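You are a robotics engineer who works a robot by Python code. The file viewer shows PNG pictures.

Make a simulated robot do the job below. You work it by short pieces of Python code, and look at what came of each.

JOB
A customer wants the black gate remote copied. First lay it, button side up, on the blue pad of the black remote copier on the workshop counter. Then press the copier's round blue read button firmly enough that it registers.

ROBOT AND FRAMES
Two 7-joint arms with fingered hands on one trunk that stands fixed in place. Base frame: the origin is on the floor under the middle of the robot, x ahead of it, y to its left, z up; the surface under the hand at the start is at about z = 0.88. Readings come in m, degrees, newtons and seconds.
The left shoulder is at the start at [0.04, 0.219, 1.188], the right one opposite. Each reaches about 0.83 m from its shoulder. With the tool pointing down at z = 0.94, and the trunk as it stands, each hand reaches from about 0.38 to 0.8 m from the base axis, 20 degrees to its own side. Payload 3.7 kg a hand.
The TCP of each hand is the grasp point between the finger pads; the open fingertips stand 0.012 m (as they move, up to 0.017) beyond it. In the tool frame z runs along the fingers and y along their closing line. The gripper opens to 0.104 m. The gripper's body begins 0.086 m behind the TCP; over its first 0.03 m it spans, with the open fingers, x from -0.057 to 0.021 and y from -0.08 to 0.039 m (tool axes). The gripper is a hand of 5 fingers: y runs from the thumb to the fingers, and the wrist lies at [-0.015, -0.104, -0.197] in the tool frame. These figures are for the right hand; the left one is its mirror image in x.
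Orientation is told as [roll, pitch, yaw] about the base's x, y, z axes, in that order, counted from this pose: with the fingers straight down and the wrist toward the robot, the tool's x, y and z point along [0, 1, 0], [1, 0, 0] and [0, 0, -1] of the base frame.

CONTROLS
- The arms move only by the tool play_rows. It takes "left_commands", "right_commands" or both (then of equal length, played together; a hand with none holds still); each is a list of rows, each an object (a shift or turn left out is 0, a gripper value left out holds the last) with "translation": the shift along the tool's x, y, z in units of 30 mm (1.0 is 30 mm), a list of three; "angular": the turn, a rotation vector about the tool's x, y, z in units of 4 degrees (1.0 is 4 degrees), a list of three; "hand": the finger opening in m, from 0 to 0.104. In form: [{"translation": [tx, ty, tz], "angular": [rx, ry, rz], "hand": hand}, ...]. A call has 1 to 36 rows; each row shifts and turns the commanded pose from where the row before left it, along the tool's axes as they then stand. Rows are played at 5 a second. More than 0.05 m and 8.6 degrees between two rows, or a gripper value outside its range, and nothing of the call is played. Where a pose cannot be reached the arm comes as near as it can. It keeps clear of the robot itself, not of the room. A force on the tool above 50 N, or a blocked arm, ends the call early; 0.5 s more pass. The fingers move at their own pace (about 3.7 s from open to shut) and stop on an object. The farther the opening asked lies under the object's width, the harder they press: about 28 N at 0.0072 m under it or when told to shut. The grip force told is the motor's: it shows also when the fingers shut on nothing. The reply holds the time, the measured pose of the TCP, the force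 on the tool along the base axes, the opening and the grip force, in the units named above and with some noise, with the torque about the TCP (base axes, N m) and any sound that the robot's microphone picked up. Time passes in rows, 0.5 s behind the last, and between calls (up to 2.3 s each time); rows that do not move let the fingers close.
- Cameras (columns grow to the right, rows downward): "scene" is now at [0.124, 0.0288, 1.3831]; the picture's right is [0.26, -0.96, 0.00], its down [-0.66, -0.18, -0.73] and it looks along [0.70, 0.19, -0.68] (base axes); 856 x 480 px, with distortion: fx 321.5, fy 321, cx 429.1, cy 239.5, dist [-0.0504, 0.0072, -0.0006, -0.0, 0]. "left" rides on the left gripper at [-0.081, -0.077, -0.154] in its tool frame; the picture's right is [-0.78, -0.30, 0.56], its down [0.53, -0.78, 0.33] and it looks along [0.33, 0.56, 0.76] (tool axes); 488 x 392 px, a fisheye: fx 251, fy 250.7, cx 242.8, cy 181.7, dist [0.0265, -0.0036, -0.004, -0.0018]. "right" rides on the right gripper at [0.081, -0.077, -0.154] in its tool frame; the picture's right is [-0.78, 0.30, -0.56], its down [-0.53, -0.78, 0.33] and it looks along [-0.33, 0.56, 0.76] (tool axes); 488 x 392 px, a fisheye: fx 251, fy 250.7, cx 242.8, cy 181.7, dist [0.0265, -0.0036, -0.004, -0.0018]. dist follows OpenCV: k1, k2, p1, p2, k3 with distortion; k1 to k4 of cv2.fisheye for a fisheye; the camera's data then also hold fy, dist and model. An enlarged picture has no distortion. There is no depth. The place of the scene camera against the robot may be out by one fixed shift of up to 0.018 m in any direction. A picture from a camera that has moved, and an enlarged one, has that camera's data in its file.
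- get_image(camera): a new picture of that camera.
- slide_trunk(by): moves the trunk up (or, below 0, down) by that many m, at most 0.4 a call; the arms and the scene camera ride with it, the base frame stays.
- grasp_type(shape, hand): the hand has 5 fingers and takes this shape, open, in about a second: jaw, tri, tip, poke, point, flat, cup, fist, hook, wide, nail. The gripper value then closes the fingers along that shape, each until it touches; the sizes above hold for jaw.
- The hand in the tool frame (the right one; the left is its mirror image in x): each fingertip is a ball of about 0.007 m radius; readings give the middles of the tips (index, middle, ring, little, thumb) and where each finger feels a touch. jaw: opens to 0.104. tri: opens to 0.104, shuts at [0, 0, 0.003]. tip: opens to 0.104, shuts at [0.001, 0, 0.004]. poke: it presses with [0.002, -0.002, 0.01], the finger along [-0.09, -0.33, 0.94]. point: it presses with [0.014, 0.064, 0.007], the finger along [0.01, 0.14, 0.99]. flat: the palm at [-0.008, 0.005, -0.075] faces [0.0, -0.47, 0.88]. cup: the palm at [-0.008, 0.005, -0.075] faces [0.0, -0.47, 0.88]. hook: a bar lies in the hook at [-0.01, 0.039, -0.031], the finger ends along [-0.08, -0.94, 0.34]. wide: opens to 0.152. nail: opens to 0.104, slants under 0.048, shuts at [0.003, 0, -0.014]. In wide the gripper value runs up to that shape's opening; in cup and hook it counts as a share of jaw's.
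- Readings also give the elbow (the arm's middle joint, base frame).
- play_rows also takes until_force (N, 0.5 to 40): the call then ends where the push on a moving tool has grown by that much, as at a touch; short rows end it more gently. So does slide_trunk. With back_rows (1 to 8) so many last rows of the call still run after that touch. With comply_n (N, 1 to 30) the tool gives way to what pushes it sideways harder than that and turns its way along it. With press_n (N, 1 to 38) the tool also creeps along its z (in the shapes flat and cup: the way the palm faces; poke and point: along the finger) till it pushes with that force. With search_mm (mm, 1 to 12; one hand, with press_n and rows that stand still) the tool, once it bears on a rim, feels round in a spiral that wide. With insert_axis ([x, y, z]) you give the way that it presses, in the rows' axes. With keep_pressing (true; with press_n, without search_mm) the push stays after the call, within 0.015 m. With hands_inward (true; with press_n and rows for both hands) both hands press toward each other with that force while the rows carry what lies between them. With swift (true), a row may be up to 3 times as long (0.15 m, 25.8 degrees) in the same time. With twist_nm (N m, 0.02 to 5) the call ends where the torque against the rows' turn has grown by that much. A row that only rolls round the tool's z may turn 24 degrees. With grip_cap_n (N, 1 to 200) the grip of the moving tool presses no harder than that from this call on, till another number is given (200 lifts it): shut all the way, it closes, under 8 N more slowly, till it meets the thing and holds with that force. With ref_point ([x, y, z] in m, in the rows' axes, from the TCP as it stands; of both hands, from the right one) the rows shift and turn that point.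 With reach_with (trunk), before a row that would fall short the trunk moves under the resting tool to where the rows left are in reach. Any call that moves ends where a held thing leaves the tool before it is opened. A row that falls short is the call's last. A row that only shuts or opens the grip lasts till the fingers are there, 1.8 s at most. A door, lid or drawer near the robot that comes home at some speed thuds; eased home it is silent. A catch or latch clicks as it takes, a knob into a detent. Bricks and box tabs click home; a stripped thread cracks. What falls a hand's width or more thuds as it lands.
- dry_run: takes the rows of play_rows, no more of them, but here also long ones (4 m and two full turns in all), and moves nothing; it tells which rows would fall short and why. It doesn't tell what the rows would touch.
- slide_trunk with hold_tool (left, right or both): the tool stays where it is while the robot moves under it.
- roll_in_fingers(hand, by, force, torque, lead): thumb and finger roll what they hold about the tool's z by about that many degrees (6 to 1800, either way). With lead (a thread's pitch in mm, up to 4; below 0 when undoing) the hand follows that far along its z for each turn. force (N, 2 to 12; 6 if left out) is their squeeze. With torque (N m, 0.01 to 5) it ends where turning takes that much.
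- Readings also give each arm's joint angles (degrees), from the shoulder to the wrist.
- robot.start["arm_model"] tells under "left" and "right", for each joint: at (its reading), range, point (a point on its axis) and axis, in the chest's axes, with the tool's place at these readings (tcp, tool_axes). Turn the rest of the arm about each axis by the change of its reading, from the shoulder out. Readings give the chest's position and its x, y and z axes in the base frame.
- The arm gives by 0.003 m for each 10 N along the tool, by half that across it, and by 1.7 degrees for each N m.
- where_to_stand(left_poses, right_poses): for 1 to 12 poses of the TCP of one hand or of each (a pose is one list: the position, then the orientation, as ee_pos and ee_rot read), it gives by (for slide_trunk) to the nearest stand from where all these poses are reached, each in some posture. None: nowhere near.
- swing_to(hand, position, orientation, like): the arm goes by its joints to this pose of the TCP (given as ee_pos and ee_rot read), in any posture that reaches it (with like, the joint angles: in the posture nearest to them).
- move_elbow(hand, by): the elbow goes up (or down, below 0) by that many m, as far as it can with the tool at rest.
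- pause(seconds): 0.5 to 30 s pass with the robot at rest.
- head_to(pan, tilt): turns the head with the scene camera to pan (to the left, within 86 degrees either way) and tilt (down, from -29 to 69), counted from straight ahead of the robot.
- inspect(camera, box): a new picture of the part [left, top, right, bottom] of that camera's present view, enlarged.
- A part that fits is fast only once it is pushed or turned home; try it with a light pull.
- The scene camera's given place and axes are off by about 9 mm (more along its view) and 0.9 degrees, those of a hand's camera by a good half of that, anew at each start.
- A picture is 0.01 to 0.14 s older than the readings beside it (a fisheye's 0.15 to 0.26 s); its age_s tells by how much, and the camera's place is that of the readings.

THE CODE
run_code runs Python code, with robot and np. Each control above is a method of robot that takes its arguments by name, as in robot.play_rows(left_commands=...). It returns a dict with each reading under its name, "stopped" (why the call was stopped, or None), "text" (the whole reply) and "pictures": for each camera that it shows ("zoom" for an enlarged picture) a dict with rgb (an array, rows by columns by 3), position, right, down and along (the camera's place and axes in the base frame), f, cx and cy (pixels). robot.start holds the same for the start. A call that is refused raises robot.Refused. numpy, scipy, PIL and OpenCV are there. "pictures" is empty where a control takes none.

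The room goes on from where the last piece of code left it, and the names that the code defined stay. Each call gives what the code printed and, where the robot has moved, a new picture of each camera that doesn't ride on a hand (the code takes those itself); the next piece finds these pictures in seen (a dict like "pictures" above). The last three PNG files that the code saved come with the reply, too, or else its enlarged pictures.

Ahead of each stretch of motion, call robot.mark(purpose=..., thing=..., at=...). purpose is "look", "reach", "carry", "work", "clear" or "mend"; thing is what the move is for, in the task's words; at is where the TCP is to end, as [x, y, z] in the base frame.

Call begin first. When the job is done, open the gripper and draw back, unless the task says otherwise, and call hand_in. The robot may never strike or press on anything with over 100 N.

Request:
begin()

```text
The code runs in /workdir/runs/start0.
t: 0.0
left_ee_pos: [0.376, 0.2852, 1.2419]
left_ee_rot: [-0.1, 0.1, 0.0]
left_wrist_force: [0.4, -0.7, -0.5]
left_torque: [0.01, -0.01, -0.02]
left_opening: 0.1038
left_grasp_force: 0.0
left_shape: jaw
left_fingertips: [[-0.0057, 0.0578, 0.0032], [0.0112, 0.0587, 0.0046], [0.0279, 0.0603, 0.0001], [0.0434, 0.0572, -0.0192], [0.0, -0.0582, 0.0024]]
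left_joint angles: [3.8, 124.2, 31.5, 117.6, 112.8, -71.9, 42.6]
left_elbow: [0.0464, 0.4737, 1.3762]
right_ee_pos: [0.5746, -0.1371, 1.2276]
right_ee_rot: [0.0, 0.0, 0.0]
right_wrist_force: [0.0, 0.5, -0.2]
right_torque: [0.0, -0.01, 0.01]
right_opening: 0.1036
right_grasp_force: 0.0
right_shape: jaw
right_fingertips: [[0.0058, 0.0581, 0.0032], [-0.0106, 0.0594, 0.0041], [-0.028, 0.059, 0.0002], [-0.0427, 0.0565, -0.0193], [-0.0003, -0.0588, 0.0022]]
right_joint angles: [118.3, 30.4, -88.6, 79.9, -96.9, 85.6, -130.3]
right_elbow: [0.2906, -0.3644, 1.3243]
trunk travel left (down, up): [-0.425, 0.047]
chest position: [0.0022, 0.0012, 1.188]
chest axes: [[1.0, 0.0, -0.0017], [0.0, 1.0, -0.0008], [0.0017, 0.0008, 1.0]]
head pan, tilt: [15.3, 43.0]
at 0 s; pictures: scene
```

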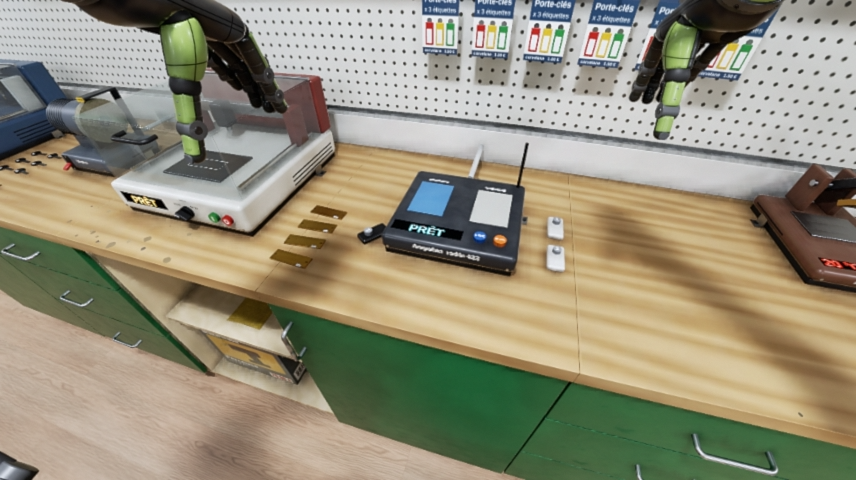

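```python
print(robot.start.keys())
s=robot.start['pictures']['scene']
print({k:v for k,v in s.items() if k!='rgb'})
z1=robot.inspect(camera='scene',box=[340,140,580,290])['pictures']['zoom']
z2=robot.inspect(camera='scene',box=[340,205,410,260])['pictures']['zoom']
for z in (z1,z2): print({k:v for k,v in z.items() if k!='rgb'}, z['rgb'].shape)
print(robot.start['arm_model'])
```

```text
dict_keys(['stopped', 'text', 't', 'left_ee_pos', 'left_ee_rot', 'left_wrist_force', 'left_torque', 'left_opening', 'left_grasp_force', 'left_shape', 'left_fingertips', 'left_joint angles', 'left_elbow', 'right_ee_pos', 'right_ee_rot', 'right_wrist_force', 'right_torque', 'right_opening', 'right_grasp_force', 'right_shape', 'right_fingertips', 'right_joint angles', 'right_elbow', 'trunk travel left (down, up)', 'chest position', 'chest axes', 'head pan, tilt', 'pictures', 'arm_model'])
{'position': array([0.124 , 0.0288, 1.3831]), 'right': array([ 2.637e-01, -9.646e-01,  3.000e-04]), 'down': array([-0.6595, -0.1805, -0.7297]), 'along': array([ 0.7039,  0.1922, -0.6838]), 'f': 321.5, 'cx': 429.1, 'cy': 239.5, 'fy': 321.0, 'dist': array([-0.0504,  0.0072, -0.0006, -0.    ,  0.    ]), 'model': 'radial', 'age_s': 0.127}
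{'position': array([0.124 , 0.0288, 1.3831]), 'right': array([ 2.637e-01, -9.646e-01,  3.000e-04]), 'down': array([-0.6595, -0.1805, -0.7297]), 'along': array([ 0.7039,  0.1922, -0.6838]), 'f': 1010.7, 'cx': 328.2, 'cy': 317.9, 'age_s': 0.127} (479, 856, 3)
{'position': array([0.124 , 0.0288, 1.3831]), 'right': array([ 2.637e-01, -9.646e-01,  3.000e-04]), 'down': array([-0.6595, -0.1805, -0.7297]), 'along': array([ 0.7039,  0.1922, -0.6838]), 'f': 2780.6, 'cx': 897.4, 'cy': 300.2, 'age_s': 0.127} (479, 856, 3)
{'left': {'at': [3.83, 124.18, 31.47, 117.57, 112.76, -71.86, 42.58], 'range': [[-66.0, 170.0], [-23.0, 147.0], [-147.0, 147.0], [2.0, 144.0], [-164.0, 164.0], [-115.0, 115.0], [-172.0, 172.0]], 'point': [[0.038, 0.1497, 0.0008], [0.038, 0.2182, 0.0008], [0.0343, 0.2969, 0.0542], [0.0422, 0.4746, 0.1886], [0.119, 0.4263, 0.2194], [0.2675, 0.2983, 0.254], [0.3007, 0.2984, 0.2101]], 'axis': [[0.0, -1.0, -0.0008], [0.9976, -0.0001, 0.0685], [0.0385, -0.8268, -0.5611], [0.5691, 0.4797, -0.6678], [-0.7459, 0.6429, -0.1739], [-0.5392, -0.7362, -0.409], [-0.6038, -0.0007, 0.7972]], 'slides': [False, False, False, False, False, False, False], 'tcp': [0.3725, 0.2835, 0.057], 'tool_axes': [[-0.0002, 1.0, 0.0007], [1.0, 0.0002, 0.0024], [0.0024, 0.0007, -1.0]]}, 'right': {'at': [118.31, 30.38, -88.64, 79.92, -96.89, 85.63, -130.27], 'range': [[-66.0, 170.0], [-23.0, 147.0], [-147.0, 147.0], [2.0, 144.0], [-164.0, 164.0], [-115.0, 115.0], [-172.0, 172.0]], 'point': [[0.038, -0.1515, 0.0005], [0.038, -0.2201, 0.0005], [0.1102, -0.2682, 0.0395], [0.2873, -0.3633, 0.1358], [0.3532, -0.3051, 0.1739], [0.4646, -0.1537, 0.2395], [0.4978, -0.1536, 0.1957]], 'axis': [[0.0, -1.0, -0.0008], [0.4758, 0.0007, -0.8796], [0.7588, -0.5061, 0.4101], [-0.4862, -0.0212, 0.8736], [0.5595, 0.7604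, 0.3298], [-0.608, 0.647, -0.4601], [0.6042, 0.0012, -0.7968]], 'slides': [False, False, False, False, False, False, False], 'tcp': [0.5696, -0.1384, 0.0426], 'tool_axes': [[-0.0001, 1.0, 0.0014], [1.0, 0.0001, 0.003], [0.003, 0.0014, -1.0]]}}
at 0 s; pictures: 002_zoom.png, 003_zoom.png
```

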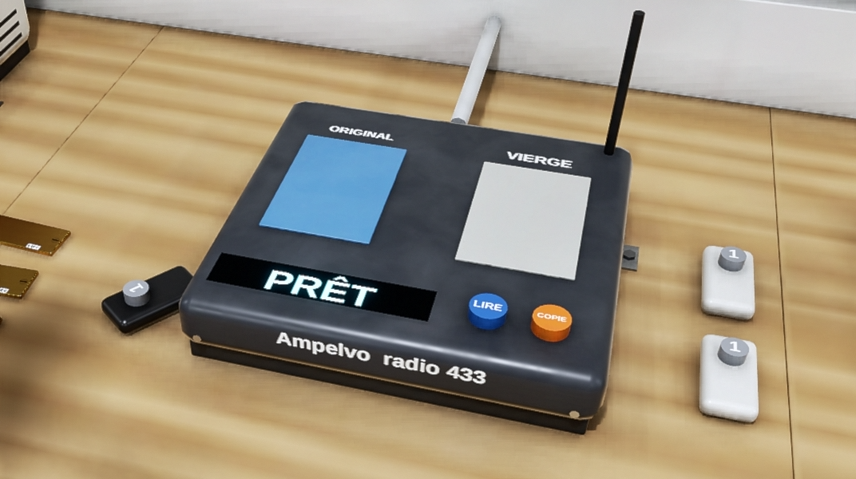

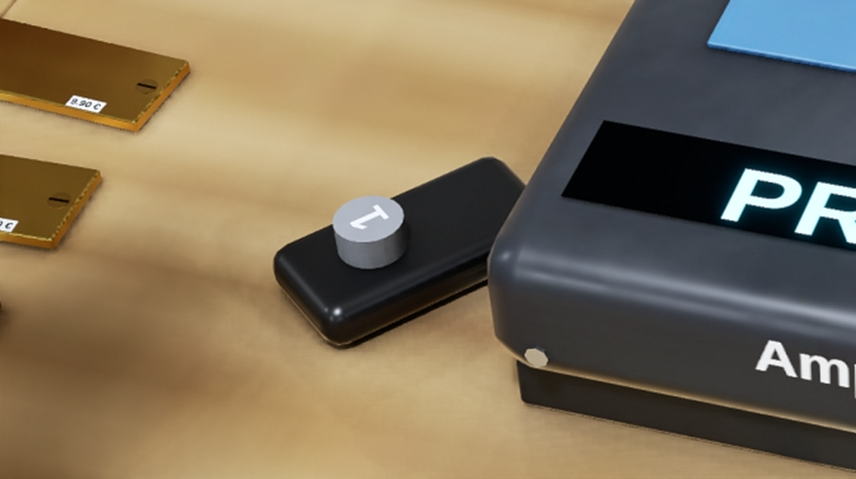

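```python
from PIL import Image
import cv2
def ray(p,u,v):
    K=np.array([[p['f'],0,p['cx']],[0,p.get('fy',p['f']),p['cy']],[0,0,1]])
    pt=np.array([[[u,v]]],float)
    if 'dist' in p and p.get('model')=='radial':
        x,y=cv2.undistortPoints(pt,K,np.array(p['dist']))[0,0]
    elif 'dist' in p:
        x,y=cv2.fisheye.undistortPoints(pt,K,np.array(p['dist']))[0,0]
    else:
        x,y=(u-p['cx'])/p['f'],(v-p['cy'])/p['f']
    d=x*np.array(p['right'])+y*np.array(p['down'])+np.array(p['along'])
    return np.array(p['position']),d/np.linalg.norm(d)
def hit(p,u,v,z):
    o,d=ray(p,u,v); return o+d*(z-o[2])/d[2]
def tri(*obs):
    A=np.zeros((3,3));b=np.zeros(3);R=[]
    for p,u,v in obs:
        o,d=ray(p,u,v);M=np.eye(3)-np.outer(d,d);A+=M;b+=M@o;R.append((o,M))
    X=np.linalg.solve(A,b);return X,[np.linalg.norm(M@(X-o)) for o,M in R]
np.set_printoptions(precision=4,suppress=True)
L0=robot.get_image(camera='left')['pictures']['left']
R0=robot.get_image(camera='right')['pictures']['right']
for n,p in (('L0',L0),('R0',R0)):
    print({k:v for k,v in p.items() if k!='rgb'})
    Image.fromarray(p['rgb']).resize((976,784),Image.LANCZOS).save(n+'.png')
for n,(u,v) in dict(a=(275,255),b=(335,320),c=(490,155),btn=(368,218)).items(): print(n,hit(z2,u,v,0.893))
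for n,(u,v) in dict(a=(191,354),b=(585,433)).items(): print(n,hit(z1,u,v,0.88))
```

```text
{'position': array([0.3006, 0.2061, 1.3956]), 'right': array([-0.2964, -0.7775, -0.5546]), 'down': array([-0.7775,  0.5337, -0.3326]), 'along': array([ 0.5546,  0.3326, -0.7627]), 'f': 251.0, 'cx': 242.8, 'cy': 181.7, 'fy': 250.7, 'dist': array([ 0.0265, -0.0036, -0.004 , -0.0018]), 'model': 'fisheye', 'age_s': 0.211}
{'position': array([ 0.4943, -0.0558,  1.3823]), 'right': array([ 0.2962, -0.7769,  0.5556]), 'down': array([-0.7772, -0.5342, -0.3326]), 'along': array([ 0.5552, -0.3333, -0.762 ]), 'f': 251.0, 'cx': 242.8, 'cy': 181.7, 'fy': 250.7, 'dist': array([ 0.0265, -0.0036, -0.004 , -0.0018]), 'model': 'fisheye', 'age_s': 0.24}
a [0.6021 0.3286 0.893 ]
b [0.5834 0.3034 0.893 ]
c [0.6551 0.2891 0.893 ]
btn [0.6222 0.3109 0.893 ]
a [0.5808 0.2532 0.88  ]
b [ 0.5805 -0.0194  0.88  ]
at 0 s; pictures: L0.png, R0.png
```

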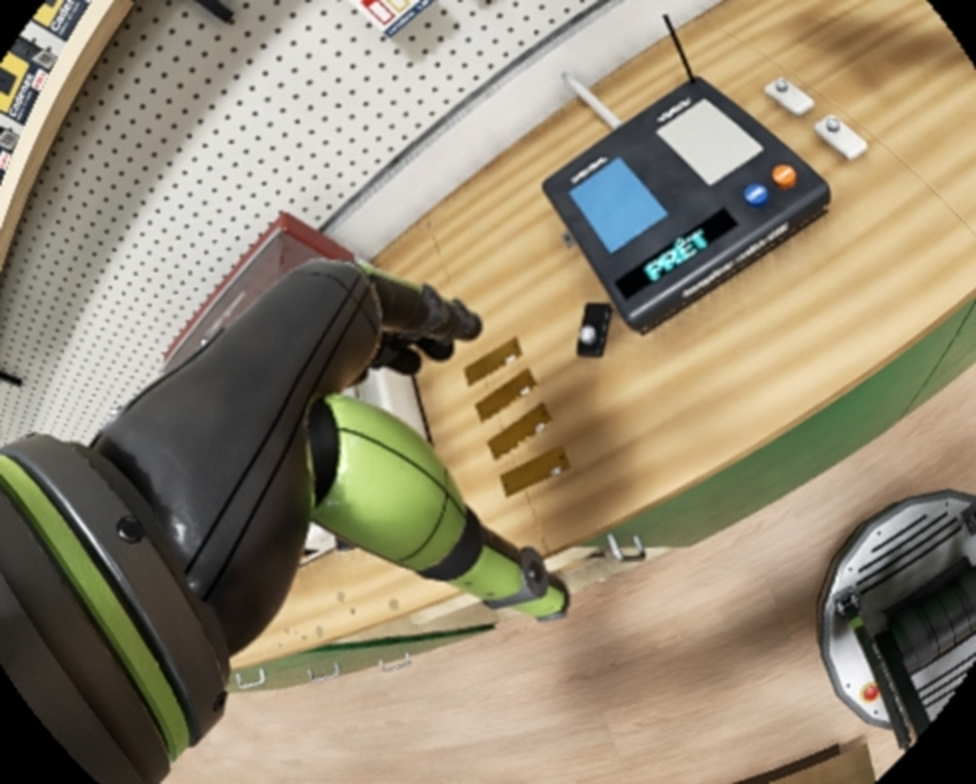

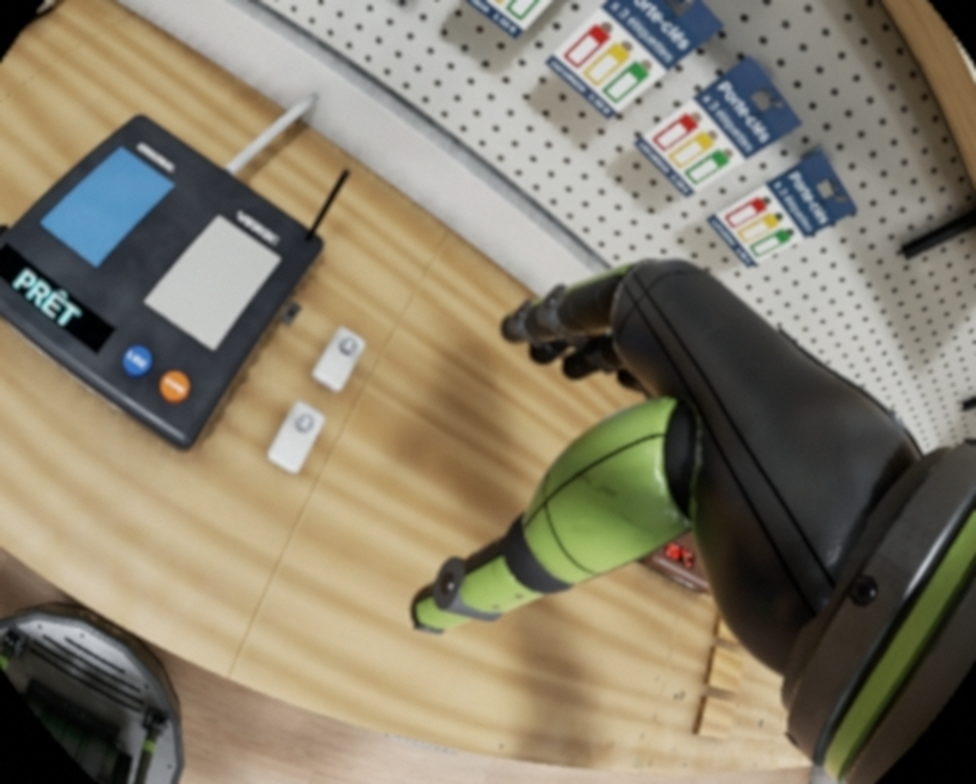

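```python
zl=robot.inspect(camera='left',box=[260,20,440,190])['pictures']['zoom']
zl2=robot.inspect(camera='left',box=[270,135,330,190])['pictures']['zoom']
zr=robot.inspect(camera='right',box=[0,50,190,240])['pictures']['zoom']
for z in (zl,zl2,zr): print({k:v for k,v in z.items() if k!='rgb'}, z['rgb'].shape)
```

```text
{'position': array([0.3006, 0.2061, 1.3956]), 'right': array([-0.2964, -0.7775, -0.5546]), 'down': array([-0.7775,  0.5337, -0.3326]), 'along': array([ 0.5546,  0.3326, -0.7627]), 'f': 430.5, 'cx': -29.7, 'cy': 447.2, 'age_s': 0.211} (488, 488, 3)
{'position': array([0.3006, 0.2061, 1.3956]), 'right': array([-0.2964, -0.7775, -0.5546]), 'down': array([-0.7775,  0.5337, -0.3326]), 'along': array([ 0.5546,  0.3326, -0.7627]), 'f': 1820.5, 'cx': -187.5, 'cy': 390.7, 'age_s': 0.211} (488, 488, 3)
{'position': array([ 0.4943, -0.0558,  1.3823]), 'right': array([ 0.2962, -0.7769,  0.5556]), 'down': array([-0.7772, -0.5342, -0.3326]), 'along': array([ 0.5552, -0.3333, -0.762 ]), 'f': 338.5, 'cx': 560.4, 'cy': 337.3, 'age_s': 0.24} (488, 488, 3)
at 0 s; pictures: 006_zoom.png, 007_zoom.png, 008_zoom.png
```

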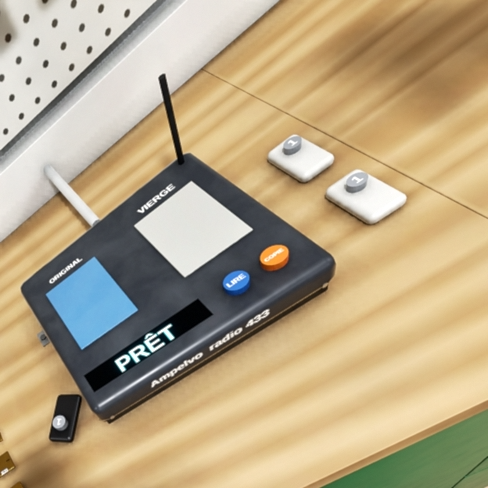

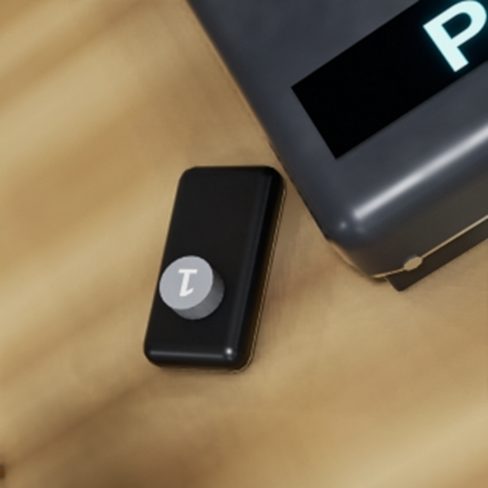

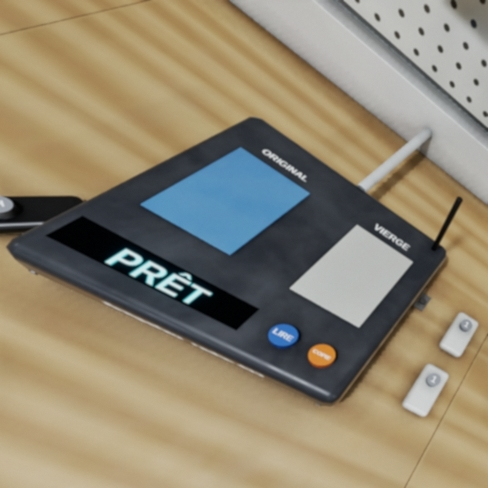

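```python
F=dict(
 padFL=[(z1,260,225),(zl,82,349),(zr,140,204)],
 padFR=[(z1,369,243),(zl,138,310),(zr,230,254)],
 padBR=[(z1,406,149),(zl,95,257),(zr,310,193)],
 padBL=[(z1,309,135),(zl,46,293),(zr,241,147)],
 wFL=[(z1,456,259),(zl,185,277),(zr,290,288)],
 wFR=[(z1,575,279),(zl,253,229),(zr,360,327)],
 wBR=[(z1,591,178),(zl,193,181),(zr,413,261)],
 wBL=[(z1,485,162),(zl,134,225),(zr,357,225)],
 lire=[(z1,488,306),(zl,235.5,280),(zr,284,335)],
 copie=[(z1,551.5,317),(zl,274.5,255.5),(zr,321.5,355.5)],
 ant=[(z1,639,12),(zl,162,75),(zr,460,198)],
 w1=[(z1,733,254),(zl,292,142),(zr,466,325)],
 w2=[(z1,735,347),(zl,357,179),(zr,433,380)],
 dispFL=[(z1,205,280),(zl,95,392),(zr,46,235)],
 dispFR=[(z1,430,321),(zl,213,314),(zr,237,330)],
 btn=[(z2,368,217),(zl2,187,282)],
 dispFL2=[(z2,562,196),(zl2,336,159)],
 dispBL2=[(z2,604,121),(zl2,291,88)],
 screw=[(z2,536,357),(zl2,413,263)],
 foot=[(z2,523,402),(zl2,399,292)],
)
for k,o in F.items():
    X,e=tri(*o); print(k,X,np.round(e,4), tri(*o[1:])[0] if len(o)>2 else '')
```

```text
padFL [0.6512 0.2165 0.9516] [0.0056 0.0056 0.0039] [0.6501 0.2125 0.9571]
padFR [0.6521 0.1394 0.9506] [0.0049 0.005  0.0036] [0.6513 0.1365 0.9547]
padBR [0.7667 0.1379 0.953 ] [0.0053 0.0056 0.0046] [0.7653 0.1349 0.9567]
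padBL [0.7671 0.2145 0.9537] [0.0059 0.0056 0.0044] [0.7644 0.2103 0.9599]
wFL [0.6524 0.0798 0.9494] [0.0045 0.0046 0.0032] [0.6516 0.0776 0.9535]
wFR [0.6531 0.0011 0.9487] [0.0041 0.0041 0.0029] [ 0.6525 -0.0005  0.952 ]
wBR [0.7669 0.0006 0.9525] [0.0041 0.0053 0.0049] [ 0.7651 -0.0008  0.9566]
wBL [0.7673 0.0785 0.9524] [0.0046 0.0043 0.0034] [0.7653 0.0765 0.9571]
lire [0.6039 0.0512 0.9563] [0.0048 0.0042 0.0022] [0.6035 0.049  0.9602]
copie [0.6024 0.012  0.9571] [0.0042 0.0038 0.0023] [0.6022 0.0101 0.9596]
ant [ 0.8057 -0.009   1.0646] [0.0038 0.0039 0.0037] [ 0.805  -0.0106  1.0664]
w1 [ 0.7474 -0.1067  0.9197] [0.0034 0.0036 0.0029] [ 0.7447 -0.106   0.9258]
w2 [ 0.6507 -0.1067  0.9174] [0.0032 0.0035 0.0025] [ 0.6491 -0.106   0.9232]
dispFL [0.5881 0.2323 0.9501] [0.0069 0.0065 0.0037] [0.5878 0.2272 0.9559]
dispFR [0.5895 0.0855 0.9479] [0.0042 0.004  0.0024] [0.5892 0.0835 0.9521]
btn [0.587  0.2853 0.9334] [0.0055 0.0055] 
dispFL2 [0.5768 0.2293 0.9613] [0.0047 0.0047] 
dispBL2 [0.6041 0.2289 0.9622] [0.0045 0.0045] 
screw [0.553  0.2289 0.9319] [0.0053 0.0053] 
foot [0.5614 0.2377 0.9066] [0.0054 0.0054]
at 0 s; pictures: none, as the robot has not moved
```

```python
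from scipy.optimize import least_squares
from scipy.spatial.transform import Rotation as Rot
def camR(p): 
    M=np.array([p['right'],p['down'],p['along']],float).T
    U,_,Vt=np.linalg.svd(M); return U@Vt
def norm_uv(p,u,v):
    K=np.array([[p['f'],0,p['cx']],[0,p.get('fy',p['f']),p['cy']],[0,0,1]])
    pt=np.array([[[u,v]]],float)
    if 'dist' in p and p.get('model')=='radial': return cv2.undistortPoints(pt,K,np.array(p['dist']))[0,0]
    if 'dist' in p: return cv2.fisheye.undistortPoints(pt,K,np.array(p['dist']))[0,0]
    return np.array([(u-p['cx'])/p['f'],(v-p['cy'])/p['f']])
for p in (z1,z2,s): p['cam']='scene'
for p in (zl,zl2,L0): p['cam']='left'
for p in (zr,R0): p['cam']='right'
CAL={c:np.zeros(6) for c in ('scene','left','right')}
def cpose(p,cal=None):
    c=(cal or CAL)[p['cam']]; R=camR(p)
    return np.array(p['position'])+R@c[:3], R@Rot.from_rotvec(c[3:]).as_matrix()
def ray(p,u,v):
    o,R=cpose(p); d=R@np.r_[norm_uv(p,u,v),1]; return o,d/np.linalg.norm(d)
def BA(F,extra=None,sig=0.001):
    global CAL
    names=list(F); cams=['scene','left','right']
    obs=[(i,p,np.r_[norm_uv(p,u,v),1]) for i,k in enumerate(names) for p,u,v in F[k]]
    x0=np.r_[np.concatenate([CAL[c] for c in cams]),np.concatenate([tri(*F[k])[0] for k in names])]
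    def res(x):
        cal={c:x[6*i:6*i+6] for i,c in enumerate(cams)}; P=x[18:].reshape(-1,3); r=[]; cache={}
        for i,p,n in obs:
            if id(p) not in cache: cache[id(p)]=cpose(p,cal)
            o,R=cache[id(p)]; d=R.T@(P[i]-o); r+=list((d/np.linalg.norm(d)-n/np.linalg.norm(n))/sig)
        r+=list(cal['scene']/np.array([.006,.006,.009,.009,.009,.009]))
        for c in cams[1:]: r+=list(cal[c]/np.array([.003,.003,.005,.005,.005,.005]))
        if extra: r+=extra(dict(zip(names,P)),cal)
        return np.array(r)
    S=least_squares(res,x0,x_scale=0.01)
    CAL={c:S.x[6*i:6*i+6] for i,c in enumerate(cams)}
    sd=np.sqrt(np.diag(np.linalg.inv(S.jac.T@S.jac)))
    print('cost',S.cost,len(S.fun)-len(S.x),CAL)
    return dict(zip(names,S.x[18:].reshape(-1,3))),dict(zip(names,sd[18:].reshape(-1,3)))
def extra(P,cal):
    ks=['padFL','padFR','padBR','padBL','wFL','wFR','wBR','wBL']
    z=np.array([P[k][2] for k in ks]); r=list((z-z.mean())/0.0003)
    ks=['dispFL','dispFR','dispFL2','dispBL2']
    z2_=np.array([P[k][2] for k in ks]); r+=list((z2_-z2_.mean())/0.0003)
    r+=list((P['dispFL']-P['dispFL2'])/0.0005)
    r+=[(P['lire'][2]-P['copie'][2])/0.0003,(P['w1'][2]-P['w2'][2])/0.0003,(P['w1'][2]-P['btn'][2])/0.002]
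    return r
P,SD=BA(F,extra)
for k in P: print(k,P[k],SD[k])
```

```text
cost 27.744155118078847 123 {'scene': array([ 0.0087,  0.0028,  0.0066,  0.0036, -0.0014,  0.0001]), 'left': array([-0.0027, -0.0004, -0.0051, -0.0071, -0.0037,  0.0023]), 'right': array([-0.002 ,  0.0007,  0.0024, -0.008 ,  0.0047, -0.0014])}
padFL [0.6548 0.2152 0.9457] [0.0055 0.0033 0.0076]
padFR [0.6548 0.1372 0.9457] [0.0055 0.0027 0.0076]
padBR [0.7722 0.1361 0.9457] [0.0071 0.0029 0.0076]
padBL [0.7734 0.2139 0.9458] [0.0071 0.0034 0.0076]
wFL [0.6542 0.0771 0.9456] [0.0054 0.0025 0.0076]
wFR [ 0.6542 -0.0018  0.9456] [0.0054 0.0028 0.0076]
wBR [ 0.7716 -0.0023  0.9458] [0.007  0.0029 0.0076]
wBL [0.7718 0.0762 0.9458] [0.007  0.0027 0.0076]
lire [0.6049 0.0482 0.9532] [0.0048 0.0025 0.0073]
copie [0.6036 0.009  0.9532] [0.0047 0.0027 0.0073]
ant [ 0.8105 -0.0121  1.0592] [0.0075 0.0029 0.0062]
w1 [ 0.749  -0.1097  0.9154] [0.0068 0.0038 0.0081]
w2 [ 0.6506 -0.1091  0.9154] [0.0055 0.0037 0.0081]
dispFL [0.5914 0.231  0.9439] [0.0047 0.0034 0.0075]
dispFR [0.5911 0.0829 0.9439] [0.0047 0.0025 0.0075]
btn [0.6025 0.29   0.9146] [0.0051 0.0042 0.0082]
dispFL2 [0.5914 0.2312 0.9439] [0.0047 0.0034 0.0075]
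dispBL2 [0.6207 0.2312 0.9439] [0.0051 0.0034 0.0075]
screw [0.5656 0.2306 0.9149] [0.0046 0.0034 0.0081]
foot [0.574  0.2398 0.8891] [0.0048 0.0035 0.0085]
at 0 s; pictures: none, as the robot has not moved
```

```python
def extra2(P,cal): return extra(P,cal)+[(P['foot'][2]-0.88)/0.004]
P,SD=BA(F,extra2)
for k in P: print(k,P[k],SD[k])
zt=P['foot'][2]
def proj(p,X):
    o,R=cpose(p); d=(np.atleast_2d(X)-o)@R
    K=np.array([[p['f'],0,p['cx']],[0,p.get('fy',p['f']),p['cy']],[0,0,1]])
    if 'dist' in p and p.get('model')=='radial': return cv2.projectPoints(d,np.zeros(3),np.zeros(3),K,np.array(p['dist']))[0][:,0]
    if 'dist' in p: return cv2.fisheye.projectPoints(d[:,None,:],np.zeros(3),np.zeros(3),K,np.array(p['dist']))[0][:,0]
    return np.c_[d[:,0]/d[:,2]*p['f']+p['cx'],d[:,1]/d[:,2]*p['f']+p['cy']]
for h in (0.012,0.016):
  for n,(u,v) in dict(NL=(143,360),NR=(243,364),FR=(283,167),FL=(181,166)).items(): print(h,n,hit(zl2,u,v,zt+h))
g=lambda p:Image.fromarray((255*(p['rgb']/255.)**0.55).astype(np.uint8))
g(zl2).resize((976,976),Image.LANCZOS).save('a.png')
g(z2).crop((250,120,600,420)).resize((1050,900),Image.LANCZOS).save('b.png')
zr2=robot.inspect(camera='right',box=[0,100,40,150])['pictures']['zoom'];zr2['cam']='right'
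g(zr2).save('c.png')
```

```text
cost 28.208960486667262 124 {'scene': array([ 0.0088,  0.005 ,  0.0058,  0.003 , -0.0014,  0.0001]), 'left': array([-0.003 ,  0.0005, -0.0042, -0.0078, -0.004 ,  0.0026]), 'right': array([-0.0013,  0.0006,  0.0049, -0.0079,  0.0054, -0.0011])}
padFL [0.6587 0.2168 0.9393] [0.0038 0.0029 0.0038]
padFR [0.6586 0.1379 0.9393] [0.0037 0.0026 0.0038]
padBR [0.7774 0.1368 0.9394] [0.0046 0.0028 0.0038]
padBL [0.7786 0.2155 0.9394] [0.0046 0.003  0.0038]
wFL [0.6581 0.0771 0.9393] [0.0037 0.0025 0.0038]
wFR [ 0.658  -0.0027  0.9393] [0.0037 0.0026 0.0038]
wBR [ 0.7768 -0.0032  0.9394] [0.0045 0.0028 0.0038]
wBL [0.7771 0.0762 0.9394] [0.0045 0.0027 0.0038]
lire [0.6082 0.0479 0.947 ] [0.0034 0.0025 0.0037]
copie [0.6068 0.0082 0.9471] [0.0034 0.0025 0.0037]
ant [ 0.8161 -0.0131  1.0542] [0.0048 0.0027 0.0033]
w1 [ 0.754  -0.1119  0.9086] [0.0045 0.0031 0.0041]
w2 [ 0.6544 -0.1113  0.9086] [0.0038 0.003  0.0041]
dispFL [0.5946 0.2328 0.9376] [0.0034 0.0028 0.0037]
dispFR [0.5942 0.083  0.9376] [0.0034 0.0025 0.0037]
btn [0.6058 0.2925 0.9078] [0.0038 0.0033 0.0042]
dispFL2 [0.5946 0.2329 0.9376] [0.0035 0.0028 0.0037]
dispBL2 [0.6241 0.233  0.9376] [0.0037 0.0029 0.0037]
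screw [0.5684 0.2324 0.9083] [0.0036 0.0029 0.0043]
foot [0.5772 0.2418 0.8816] [0.0034 0.0029 0.0036]
0.012 NL [0.5991 0.3196 0.8936]
0.012 NR [0.5782 0.2921 0.8936]
0.012 FR [0.6312 0.2507 0.8936]
0.012 FL [0.654  0.2784 0.8936]
0.016 NL [0.5967 0.3187 0.8976]
0.016 NR [0.576  0.2914 0.8976]
0.016 FR [0.6286 0.2503 0.8976]
0.016 FL [0.6512 0.2779 0.8976]
at 0 s; pictures: a.png, b.png, c.png
```

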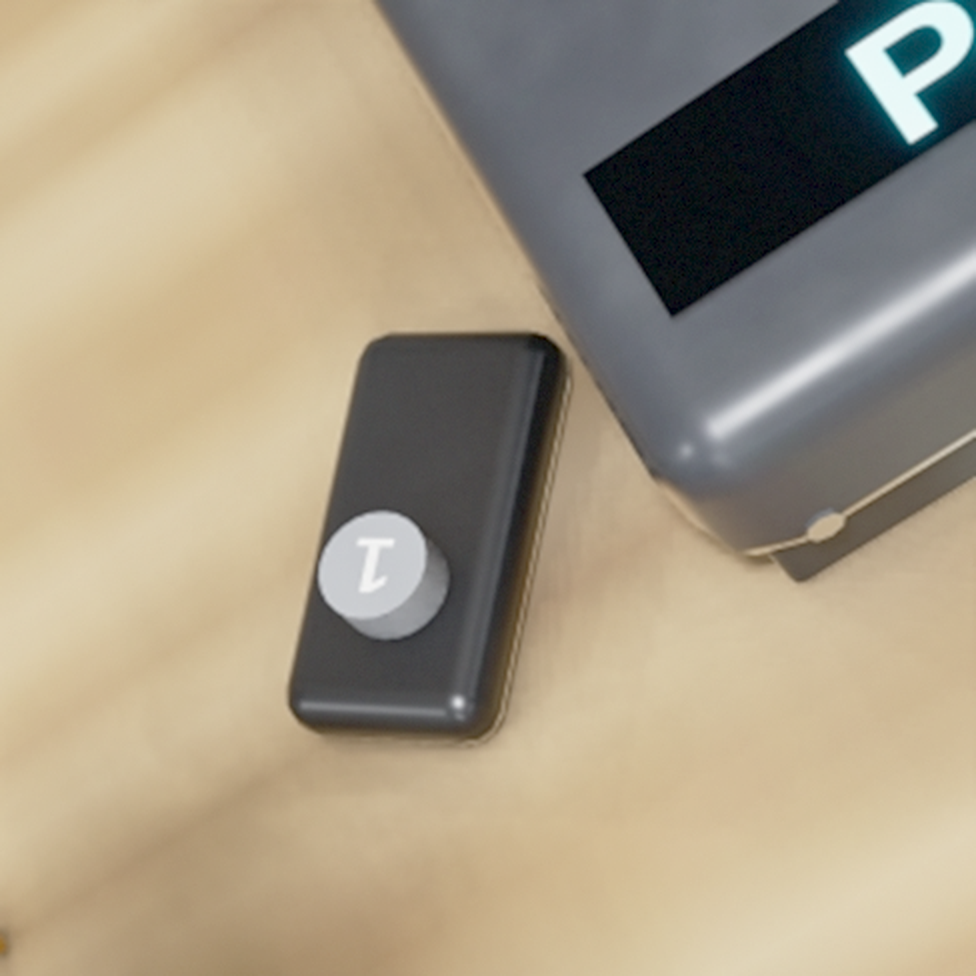

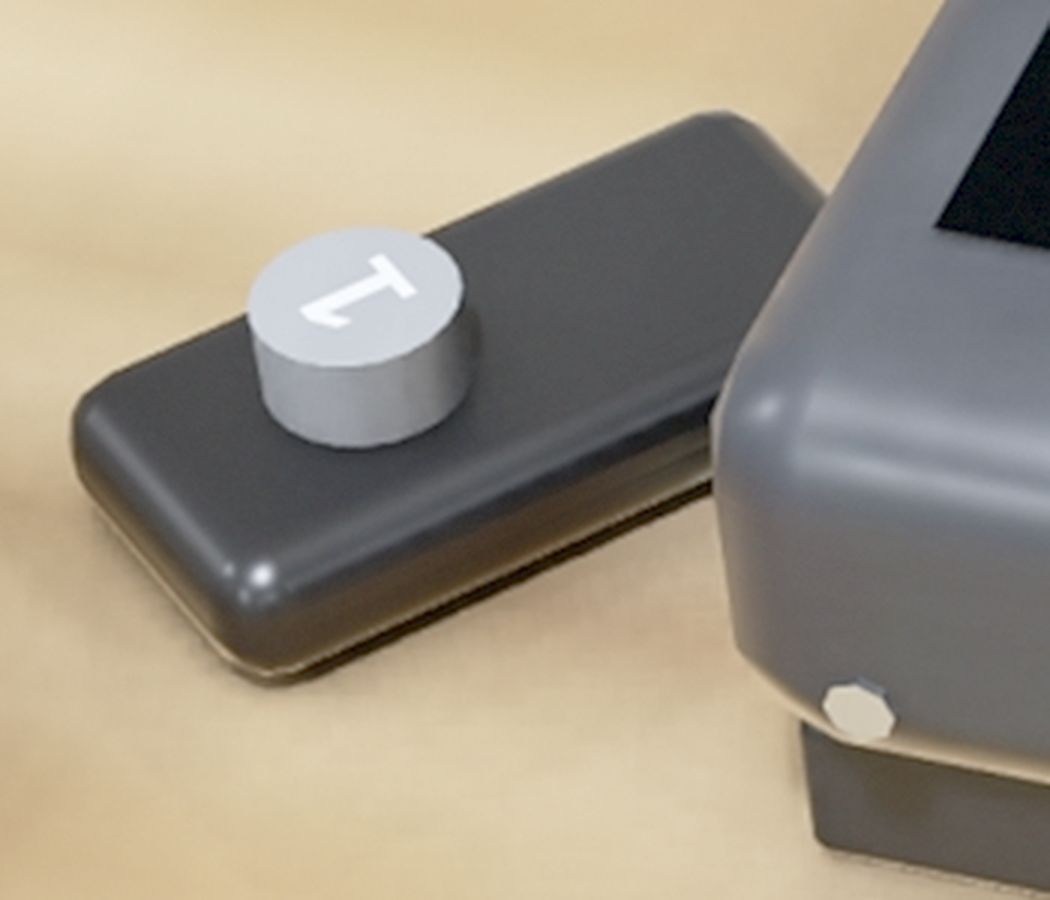

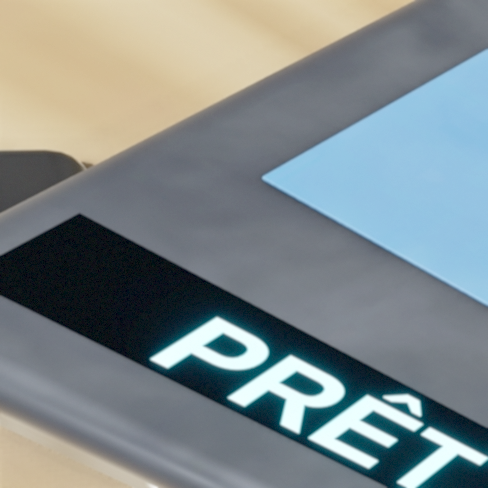

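```python
RT0=np.array([[0,1,0],[1,0,0],[0,0,-1.]]).T
def Rof(rpy): return Rot.from_euler('xyz',rpy,degrees=True).as_matrix()@RT0
def rpyof(R): return Rot.from_matrix(R@RT0.T).as_euler('xyz',degrees=True)
last=robot.start
def pose(h='left'): return np.array(last[h+'_ee_pos']),Rof(last[h+'_ee_rot'])
def rows_from(poses,start,hands=None):
    p,R=start;out=[]
    for i,(q,Q) in enumerate(poses):
        r={'translation':list(map(float,R.T@(q-p)/0.03)),'angular':list(map(float,np.degrees(Rot.from_matrix(R.T@Q).as_rotvec())/4))}
        if hands is not None: r['hand']=float(hands[i] if np.ndim(hands) else hands)
        out.append(r);p,R=q,Q
    return out
def path(start,q,Q,n,ctrl=(),ease=True):
    p,R=start;rv=Rot.from_matrix(R.T@Q).as_rotvec();out=[]
    for i in range(1,n+1):
        t=i/n
        if ease: t=t*t*(3-2*t)
        pts=[p]+[np.array(c) for c in ctrl]+[np.array(q)]
        while len(pts)>1: pts=[a*(1-t)+b*t for a,b in zip(pts[:-1],pts[1:])]
        out.append((pts[0],R@Rot.from_rotvec(rv*t).as_matrix()))
    return out
def show(r,h='left'):
    global last; last=r
    print('stopped:',r['stopped'])
    for l in r['text'].split('\n'):
        if not l.startswith(('right' if h=='left' else 'left','chest axes','head','trunk')): print(l)
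print('engraver',hit(s,245,236,zt),hit(s,333,160,zt),'plates',hit(z2,100,178,zt),hit(z2,55,248,zt),hit(z2,138,130,zt),hit(z2,189,68,zt))
print('copier left edge',hit(zl2,187,0,0.93),hit(zl2,325,237,0.93))
yaw=52.6
ps=[(np.array([0.607,0.292,0.99]),Rof([0,0,yaw])),(np.array([0.607,0.292,0.898]),Rof([0,0,yaw])),(np.array([0.607,0.292,0.99]),Rof([0,0,yaw])),(np.array([0.71,0.18,0.99]),Rof([0,0,yaw])),(np.array([0.71,0.18,0.955]),Rof([0,0,yaw])),(np.array([0.608,0.048,0.95]),Rof([0,0,0]))]
print(robot.dry_run(left_commands=rows_from(ps,pose()))['text'])
ps[3]=(ps[3][0],Rof([0,0,90]));ps[4]=(ps[4][0],Rof([0,0,90]))
print(robot.dry_run(left_commands=rows_from(ps,pose()))['text'])
zz=robot.inspect(camera='scene',box=[110,0,330,175])
```

```text
engraver [0.5369 0.5762 0.8816] [0.9089 0.5445 0.8816] plates [0.6281 0.3846 0.8816] [0.5988 0.3827 0.8816] [0.6496 0.384  0.8816] [0.6789 0.3827 0.8816]
copier left edge [0.6808 0.2458 0.93  ] [0.5791 0.2478 0.93  ]
left hand would fall short: row 1, 2, 3, 4, 5, 6 (row 1: joint 1, 2 at its end (1 is at the shoulder); short by 0.007 m and 1.0 degrees; another posture of the arm reaches the last pose; with reach_with the robot looks for a place from which the rows are in reach)
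left fingertips at the last pose, as now bent (base frame): [[0.666, 0.042, 0.949], [0.667, 0.059, 0.948], [0.668, 0.076, 0.952], [0.665, 0.091, 0.971], [0.549, 0.048, 0.949]]
left hand would fall short: row 1, 2, 3, 4, 5, 6 (row 1: joint 1, 2 at its end (1 is at the shoulder); short by 0.007 m and 1.0 degrees; another posture of the arm reaches the last pose; with reach_with the robot looks for a place from which the rows are in reach)
left fingertips at the last pose, as now bent (base frame): [[0.666, 0.042, 0.949], [0.667, 0.059, 0.948], [0.668, 0.076, 0.952], [0.665, 0.091, 0.971], [0.549, 0.048, 0.949]]
at 0 s; pictures: scene, 012_zoom.png
```

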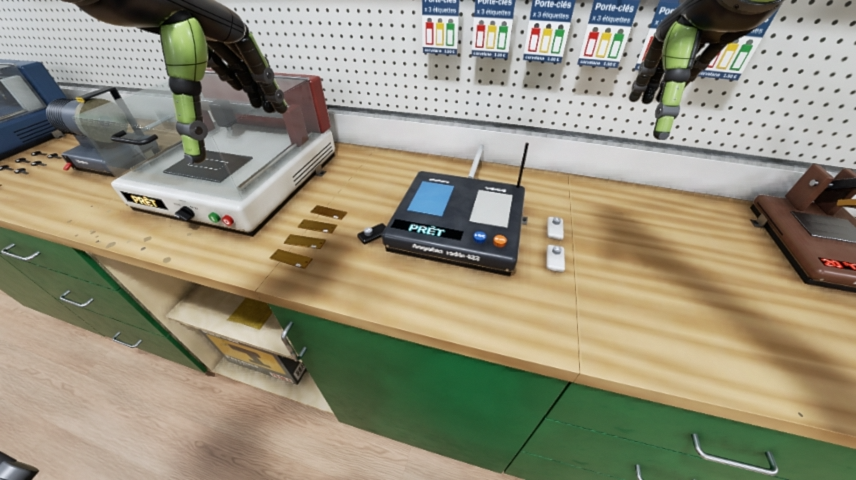

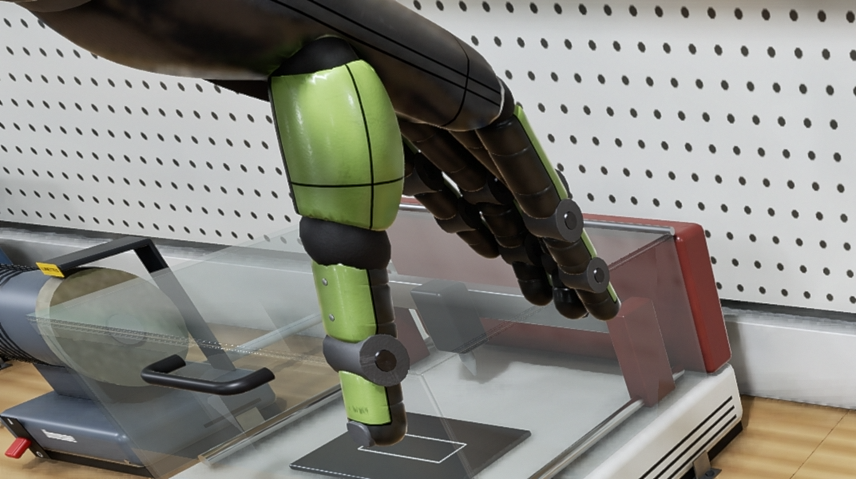

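```python
AM=robot.start['arm_model']
CH=np.array(robot.start['chest position']);CA=np.array(robot.start['chest axes']).T
def fk(q,h='left',dz=0,full=False):
    m=AM[h];R=np.eye(3);t=np.zeros(3);pts=[]
    for i in range(7):
        a=np.array(m['axis'][i]);a=a/np.linalg.norm(a);p=np.array(m['point'][i])
        pts.append(CH+CA@(R@p+t)+[0,0,dz])
        Ri=Rot.from_rotvec(a*np.radians(q[i]-m['at'][i])).as_matrix()
        t=R@(p-Ri@p)+t;R=R@Ri
    pos=CH+CA@(R@np.array(m['tcp'])+t)+[0,0,dz];T=CA@R@np.array(m['tool_axes']).T
    return (pos,T,np.array(pts)) if full else (pos,T)
def ik(p,R,q0,h='left',dz=0,w=1e-5):
    rg=np.array(AM[h]['range'])
    def res(q):
        a,b=fk(q,h,dz);return np.r_[a-p,0.2*Rot.from_matrix(R.T@b).as_rotvec(),w*(q-q0)]
    S=least_squares(res,np.clip(q0,rg[:,0]+.1,rg[:,1]-.1),bounds=(rg[:,0],rg[:,1]))
    return S.x,np.linalg.norm(S.fun[:6])
q0=np.array(robot.start['left_joint angles'])
rng=np.random.default_rng(0);rg=np.array(AM['left']['range'])
sol=[]
for i in range(60):
    q,e=ik(ps[0][0],ps[0][1],rng.uniform(rg[:,0],rg[:,1]) if i else q0,w=1e-6)
    if e<0.001: sol.append(q)
sol.sort(key=lambda q:np.abs(q-q0).sum())
for q in sol: print(np.round(q),'elbow',np.round(fk(q,full=True)[2][3],3),round(np.abs(q-q0).max()))
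```

```text
[  52.    9.  -12.   81.  -16. -109.   48.] elbow [0.301 0.266 1.013] 128
[  54.   16.  -21.   81.   -5. -110.   55.] elbow [0.301 0.298 1.024] 118
[  55.   17.  -23.   81.   -3. -111.   57.] elbow [0.301 0.304 1.028] 116
[  55.   18.  -24.   81.   -2. -111.   58.] elbow [0.301 0.308 1.03 ] 114
[  56.   20.  -27.   81.    2. -111.   60.] elbow [0.301 0.318 1.036] 111
[  51.   -2.    2.   81.  -32. -104.   36.] elbow [0.301 0.209 1.007] 145
[  51.   -3.    3.   81.  -34. -104.   35.] elbow [0.301 0.205 1.007] 146
[  65.   30.  -48.   81.   23. -107.   75.] elbow [0.301 0.367 1.083] 94
[  78.   37.  -71.   81.   41. -100.   87.] elbow [0.301 0.394 1.141] 103
[ 58. -23.  32.  81. -61. -87.  20.] elbow [0.3   0.105 1.046] 174
[ 89.  38. -89.  81.  52. -93.  94.] elbow [0.302 0.4   1.186] 121
[ 107.   35. -118.   81.   70.  -79.  101.] elbow [0.302 0.386 1.259] 150
[ 113.   32. -129.   81.   76.  -73.  103.] elbow [0.302 0.372 1.285] 160
[ 115.   30. -134.   81.   80.  -70.  104.] elbow [0.302 0.363 1.298] 166
[ 118.   27. -140.   81.   84.  -66.  105.] elbow [0.302 0.35  1.313] 172
[ 119.   26. -142.   81.   85.  -65.  105.] elbow [0.302 0.347 1.317] 173
[ 121.   23. -147.   81.   89.  -61.  105.] elbow [0.302 0.334 1.328] 178
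[  58.  -23.   32.   81.  119.   87. -160.] elbow [0.3   0.105 1.046] 203
[  57.  -21.   28.   81.  122.   89. -159.] elbow [0.3   0.115 1.038] 201
[  53.  -12.   15.   81.  134.   97. -152.] elbow [0.3   0.159 1.016] 195
[  77.   36.  -69.   81. -140.  101.  -94.] elbow [0.301 0.393 1.136] 253
[  71.   34.  -58.   81. -148.  105.  -99.] elbow [0.301 0.382 1.108] 261
[ 103.   36. -112.   81. -114.   83.  -80.] elbow [0.302 0.392 1.243] 227
[ 108.   34. -120.   81. -109.   78.  -78.] elbow [0.302 0.384 1.263] 222
[ 115.   30. -132.   81. -102.   71.  -76.] elbow [0.302 0.367 1.293] 215
[ 116.   29. -135.   81. -100.   70.  -76.] elbow [0.302 0.362 1.3  ] 213
at 0 s; pictures: none, as the robot has not moved
```

```python
for like in ([78,37,-71,81,41,-100,87],[100,36,-106,81,63,-85,98]):
    q1,e=ik(ps[0][0],ps[0][1],np.array(like,float));print(np.round(q1))
    for t in np.linspace(0,1,9):
        a,b,pts=fk(q0+(q1-q0)*t,full=True);print(round(t,2),np.round(a,3),np.round(rpyof(b)),'elbow',np.round(pts[3],3),'wrist',np.round(pts[5],3))
for ctrl in ([],[[0.45,0.29,1.05]],[[0.40,0.29,1.0]],[[0.6,0.29,1.2]],[[0.45,0.2,1.08]]):
    pp=path(pose(),ps[0][0],ps[0][1],14,ctrl)
    print(ctrl,robot.dry_run(left_commands=rows_from(pp+[ps[1]],pose()))['text'].split('\n')[0])
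```

```text
[  78.   37.  -71.   81.   41. -100.   87.]
0.0 [0.375 0.285 1.244] [0. 0. 0.] elbow [0.045 0.476 1.376] wrist [0.27  0.299 1.441]
0.12 [0.391 0.371 1.232] [-9. -1. 16.] elbow [0.029 0.508 1.321] wrist [0.275 0.385 1.423]
0.25 [0.406 0.435 1.19 ] [-17.   3.  29.] elbow [0.032 0.529 1.261] wrist [0.289 0.451 1.38 ]
0.38 [0.427 0.466 1.129] [-21.  10.  38.] elbow [0.054 0.537 1.204] wrist [0.318 0.487 1.324]
0.5 [0.456 0.463 1.065] [-21.  16.  44.] elbow [0.093 0.531 1.156] wrist [0.362 0.489 1.266]
0.62 [0.492 0.433 1.012] [-17.  20.  48.] elbow [0.144 0.513 1.124] wrist [0.415 0.455 1.22 ]
0.75 [0.531 0.388 0.978] [-11.  19.  51.] elbow [0.2   0.483 1.111] wrist [0.467 0.392 1.193]
0.88 [0.569 0.338 0.97 ] [-5. 12. 52.] elbow [0.255 0.442 1.117] wrist [0.508 0.309 1.183]
1.0 [0.607 0.292 0.99 ] [-0. -0. 53.] elbow [0.301 0.394 1.141] wrist [0.532 0.218 1.187]
[ 100.   37. -106.   81.   63.  -85.   99.]
0.0 [0.375 0.285 1.244] [0. 0. 0.] elbow [0.045 0.476 1.376] wrist [0.27  0.299 1.441]
0.12 [0.389 0.368 1.225] [-13.   1.  17.] elbow [0.023 0.509 1.319] wrist [0.275 0.394 1.416]
0.25 [0.405 0.42  1.175] [-23.   8.  29.] elbow [0.026 0.529 1.257] wrist [0.292 0.461 1.363]
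0.38 [0.431 0.432 1.108] [-29.  17.  36.] elbow [0.054 0.537 1.202] wrist [0.327 0.489 1.298]
0.5 [0.464 0.408 1.044] [-29.  26.  40.] elbow [0.1   0.53  1.162] wrist [0.378 0.475 1.239]
0.62 [0.499 0.362 0.994] [-23.  30.  43.] elbow [0.158 0.511 1.144] wrist [0.433 0.426 1.198]
0.75 [0.532 0.317 0.964] [-15.  27.  47.] elbow [0.217 0.481 1.151] wrist [0.48  0.355 1.178]
0.88 [0.566 0.291 0.959] [-6. 17. 50.] elbow [0.267 0.442 1.181] wrist [0.512 0.281 1.176]
1.0 [0.607 0.292 0.99 ] [ 0.  0. 53.] elbow [0.302 0.396 1.229] wrist [0.532 0.218 1.187]
[] left hand would fall short: row 14, 15 (row 14: joint 1, 2 at its end (1 is at the shoulder); short by 0.007 m and 1.0 degrees; another posture of the arm reaches the last pose; with reach_with the robot looks for a place from which the rows are in reach)
[[0.45, 0.29, 1.05]] left hand would fall short: row 14, 15 (row 14: joint 1, 2 at its end (1 is at the shoulder); short by 0.007 m and 1.0 degrees; another posture of the arm reaches the last pose; with reach_with the robot looks for a place from which the rows are in reach)
[[0.4, 0.29, 1.0]] left hand would fall short: row 14, 15 (row 14: joint 1, 2 at its end (1 is at the shoulder); short by 0.008 m and 1.0 degrees; another posture of the arm reaches the last pose; with reach_with the robot looks for a place from which the rows are in reach)
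[[0.6, 0.29, 1.2]] left hand would fall short: row 13, 14, 15 (row 13: joint 1, 2 at its end (1 is at the shoulder); short by 0.006 m and 1.0 degrees; another posture of the arm reaches the last pose; with reach_with the robot looks for a place from which the rows are in reach)
[[0.45, 0.2, 1.08]] left hand would fall short: row 13, 14, 15 (row 13: joint 1, 2 at its end (1 is at the shoulder); short by 0.004 m and 0.0 degrees; another posture of the arm reaches the last pose; with reach_with the robot looks for a place from which the rows are in reach)
at 0 s; pictures: scene
```

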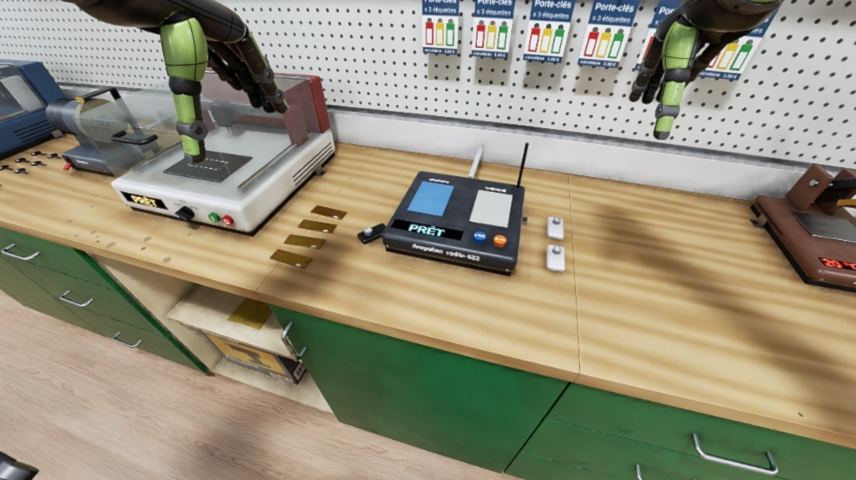

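```python
import itertools
box=np.array(list(itertools.product([-0.024,0.058],[-0.068,0.074],[-0.129,0.015]))+[[-0.11,-0.09,-0.15]])
tgt=np.array([0.600,0.297,1.04])
for like in ([89,38,-89,81,52,-93,94],[100,36,-106,81,63,-85,98]):
    q1,e=ik(tgt,ps[0][1],np.array(like,float));dmin=9;zmin=9
    for t in np.linspace(0,1,41):
        a,b,pts=fk(q0+(q1-q0)*t,full=True);W=a+box@b.T
        d=np.linalg.norm(np.maximum(0,np.c_[0.51-W[:,0],0.54-W[:,1],W[:,2]-1.18]),axis=1).min()
        dmin=min(dmin,d);zmin=min(zmin,W[:,2].min())
    print(np.round(q1),e,'engraver',dmin,'zmin',zmin)
    q=q1
    for p_,y_ in (([0.607,0.292,0.898],52.6),([0.71,0.18,0.955],52.6),([0.71,0.18,0.955],90),([0.71,0.18,0.955],0),([0.608,0.048,0.95],0)):
        q,e=ik(np.array(p_),Rof([0,0,y_]),q);print('  ',p_,y_,np.round(q),round(e,4))
```

```text
[ 94.  40. -87.  82.  55. -98.  91.] 2.1132824057330593e-07 engraver 0.003542610006835696 zmin 0.9545958162428216
   [0.607, 0.292, 0.898] 52.6 [ 80.  37. -92.  78.  47. -85.  99.] 0.0
   [0.71, 0.18, 0.955] 52.6 [ 86.  -0. -89.  22.  51. -79.  80.] 0.0
   [0.71, 0.18, 0.955] 90 [ 86.  -9. -87.   8.  50. -89. 106.] 0.0402
   [0.71, 0.18, 0.955] 0 [ 84.  22. -83.  52.  62. -58.  35.] 0.0
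   [0.608, 0.048, 0.95] 0 [ 82.  20. -86.  81.  49. -73.  66.] 0.0
[ 105.   39. -105.   82.   65.  -90.   95.] 1.8711310196681964e-07 engraver 0.017766455476729316 zmin 0.9421197239324859
   [0.607, 0.292, 0.898] 52.6 [  91.   35. -109.   78.   57.  -78.  104.] 0.0
   [0.71, 0.18, 0.955] 52.6 [  89.   -0. -103.   22.   64.  -76.   81.] 0.0
   [0.71, 0.18, 0.955] 90 [  88.   -9. -108.    8.   72.  -87.  107.] 0.0402
   [0.71, 0.18, 0.955] 0 [  91.   22. -101.   52.   75.  -51.   38.] 0.0
   [0.608, 0.048, 0.95] 0 [  93.   19. -103.   81.   59.  -64.   73.] 0.0
at 0 s; pictures: none, as the robot has not moved
```

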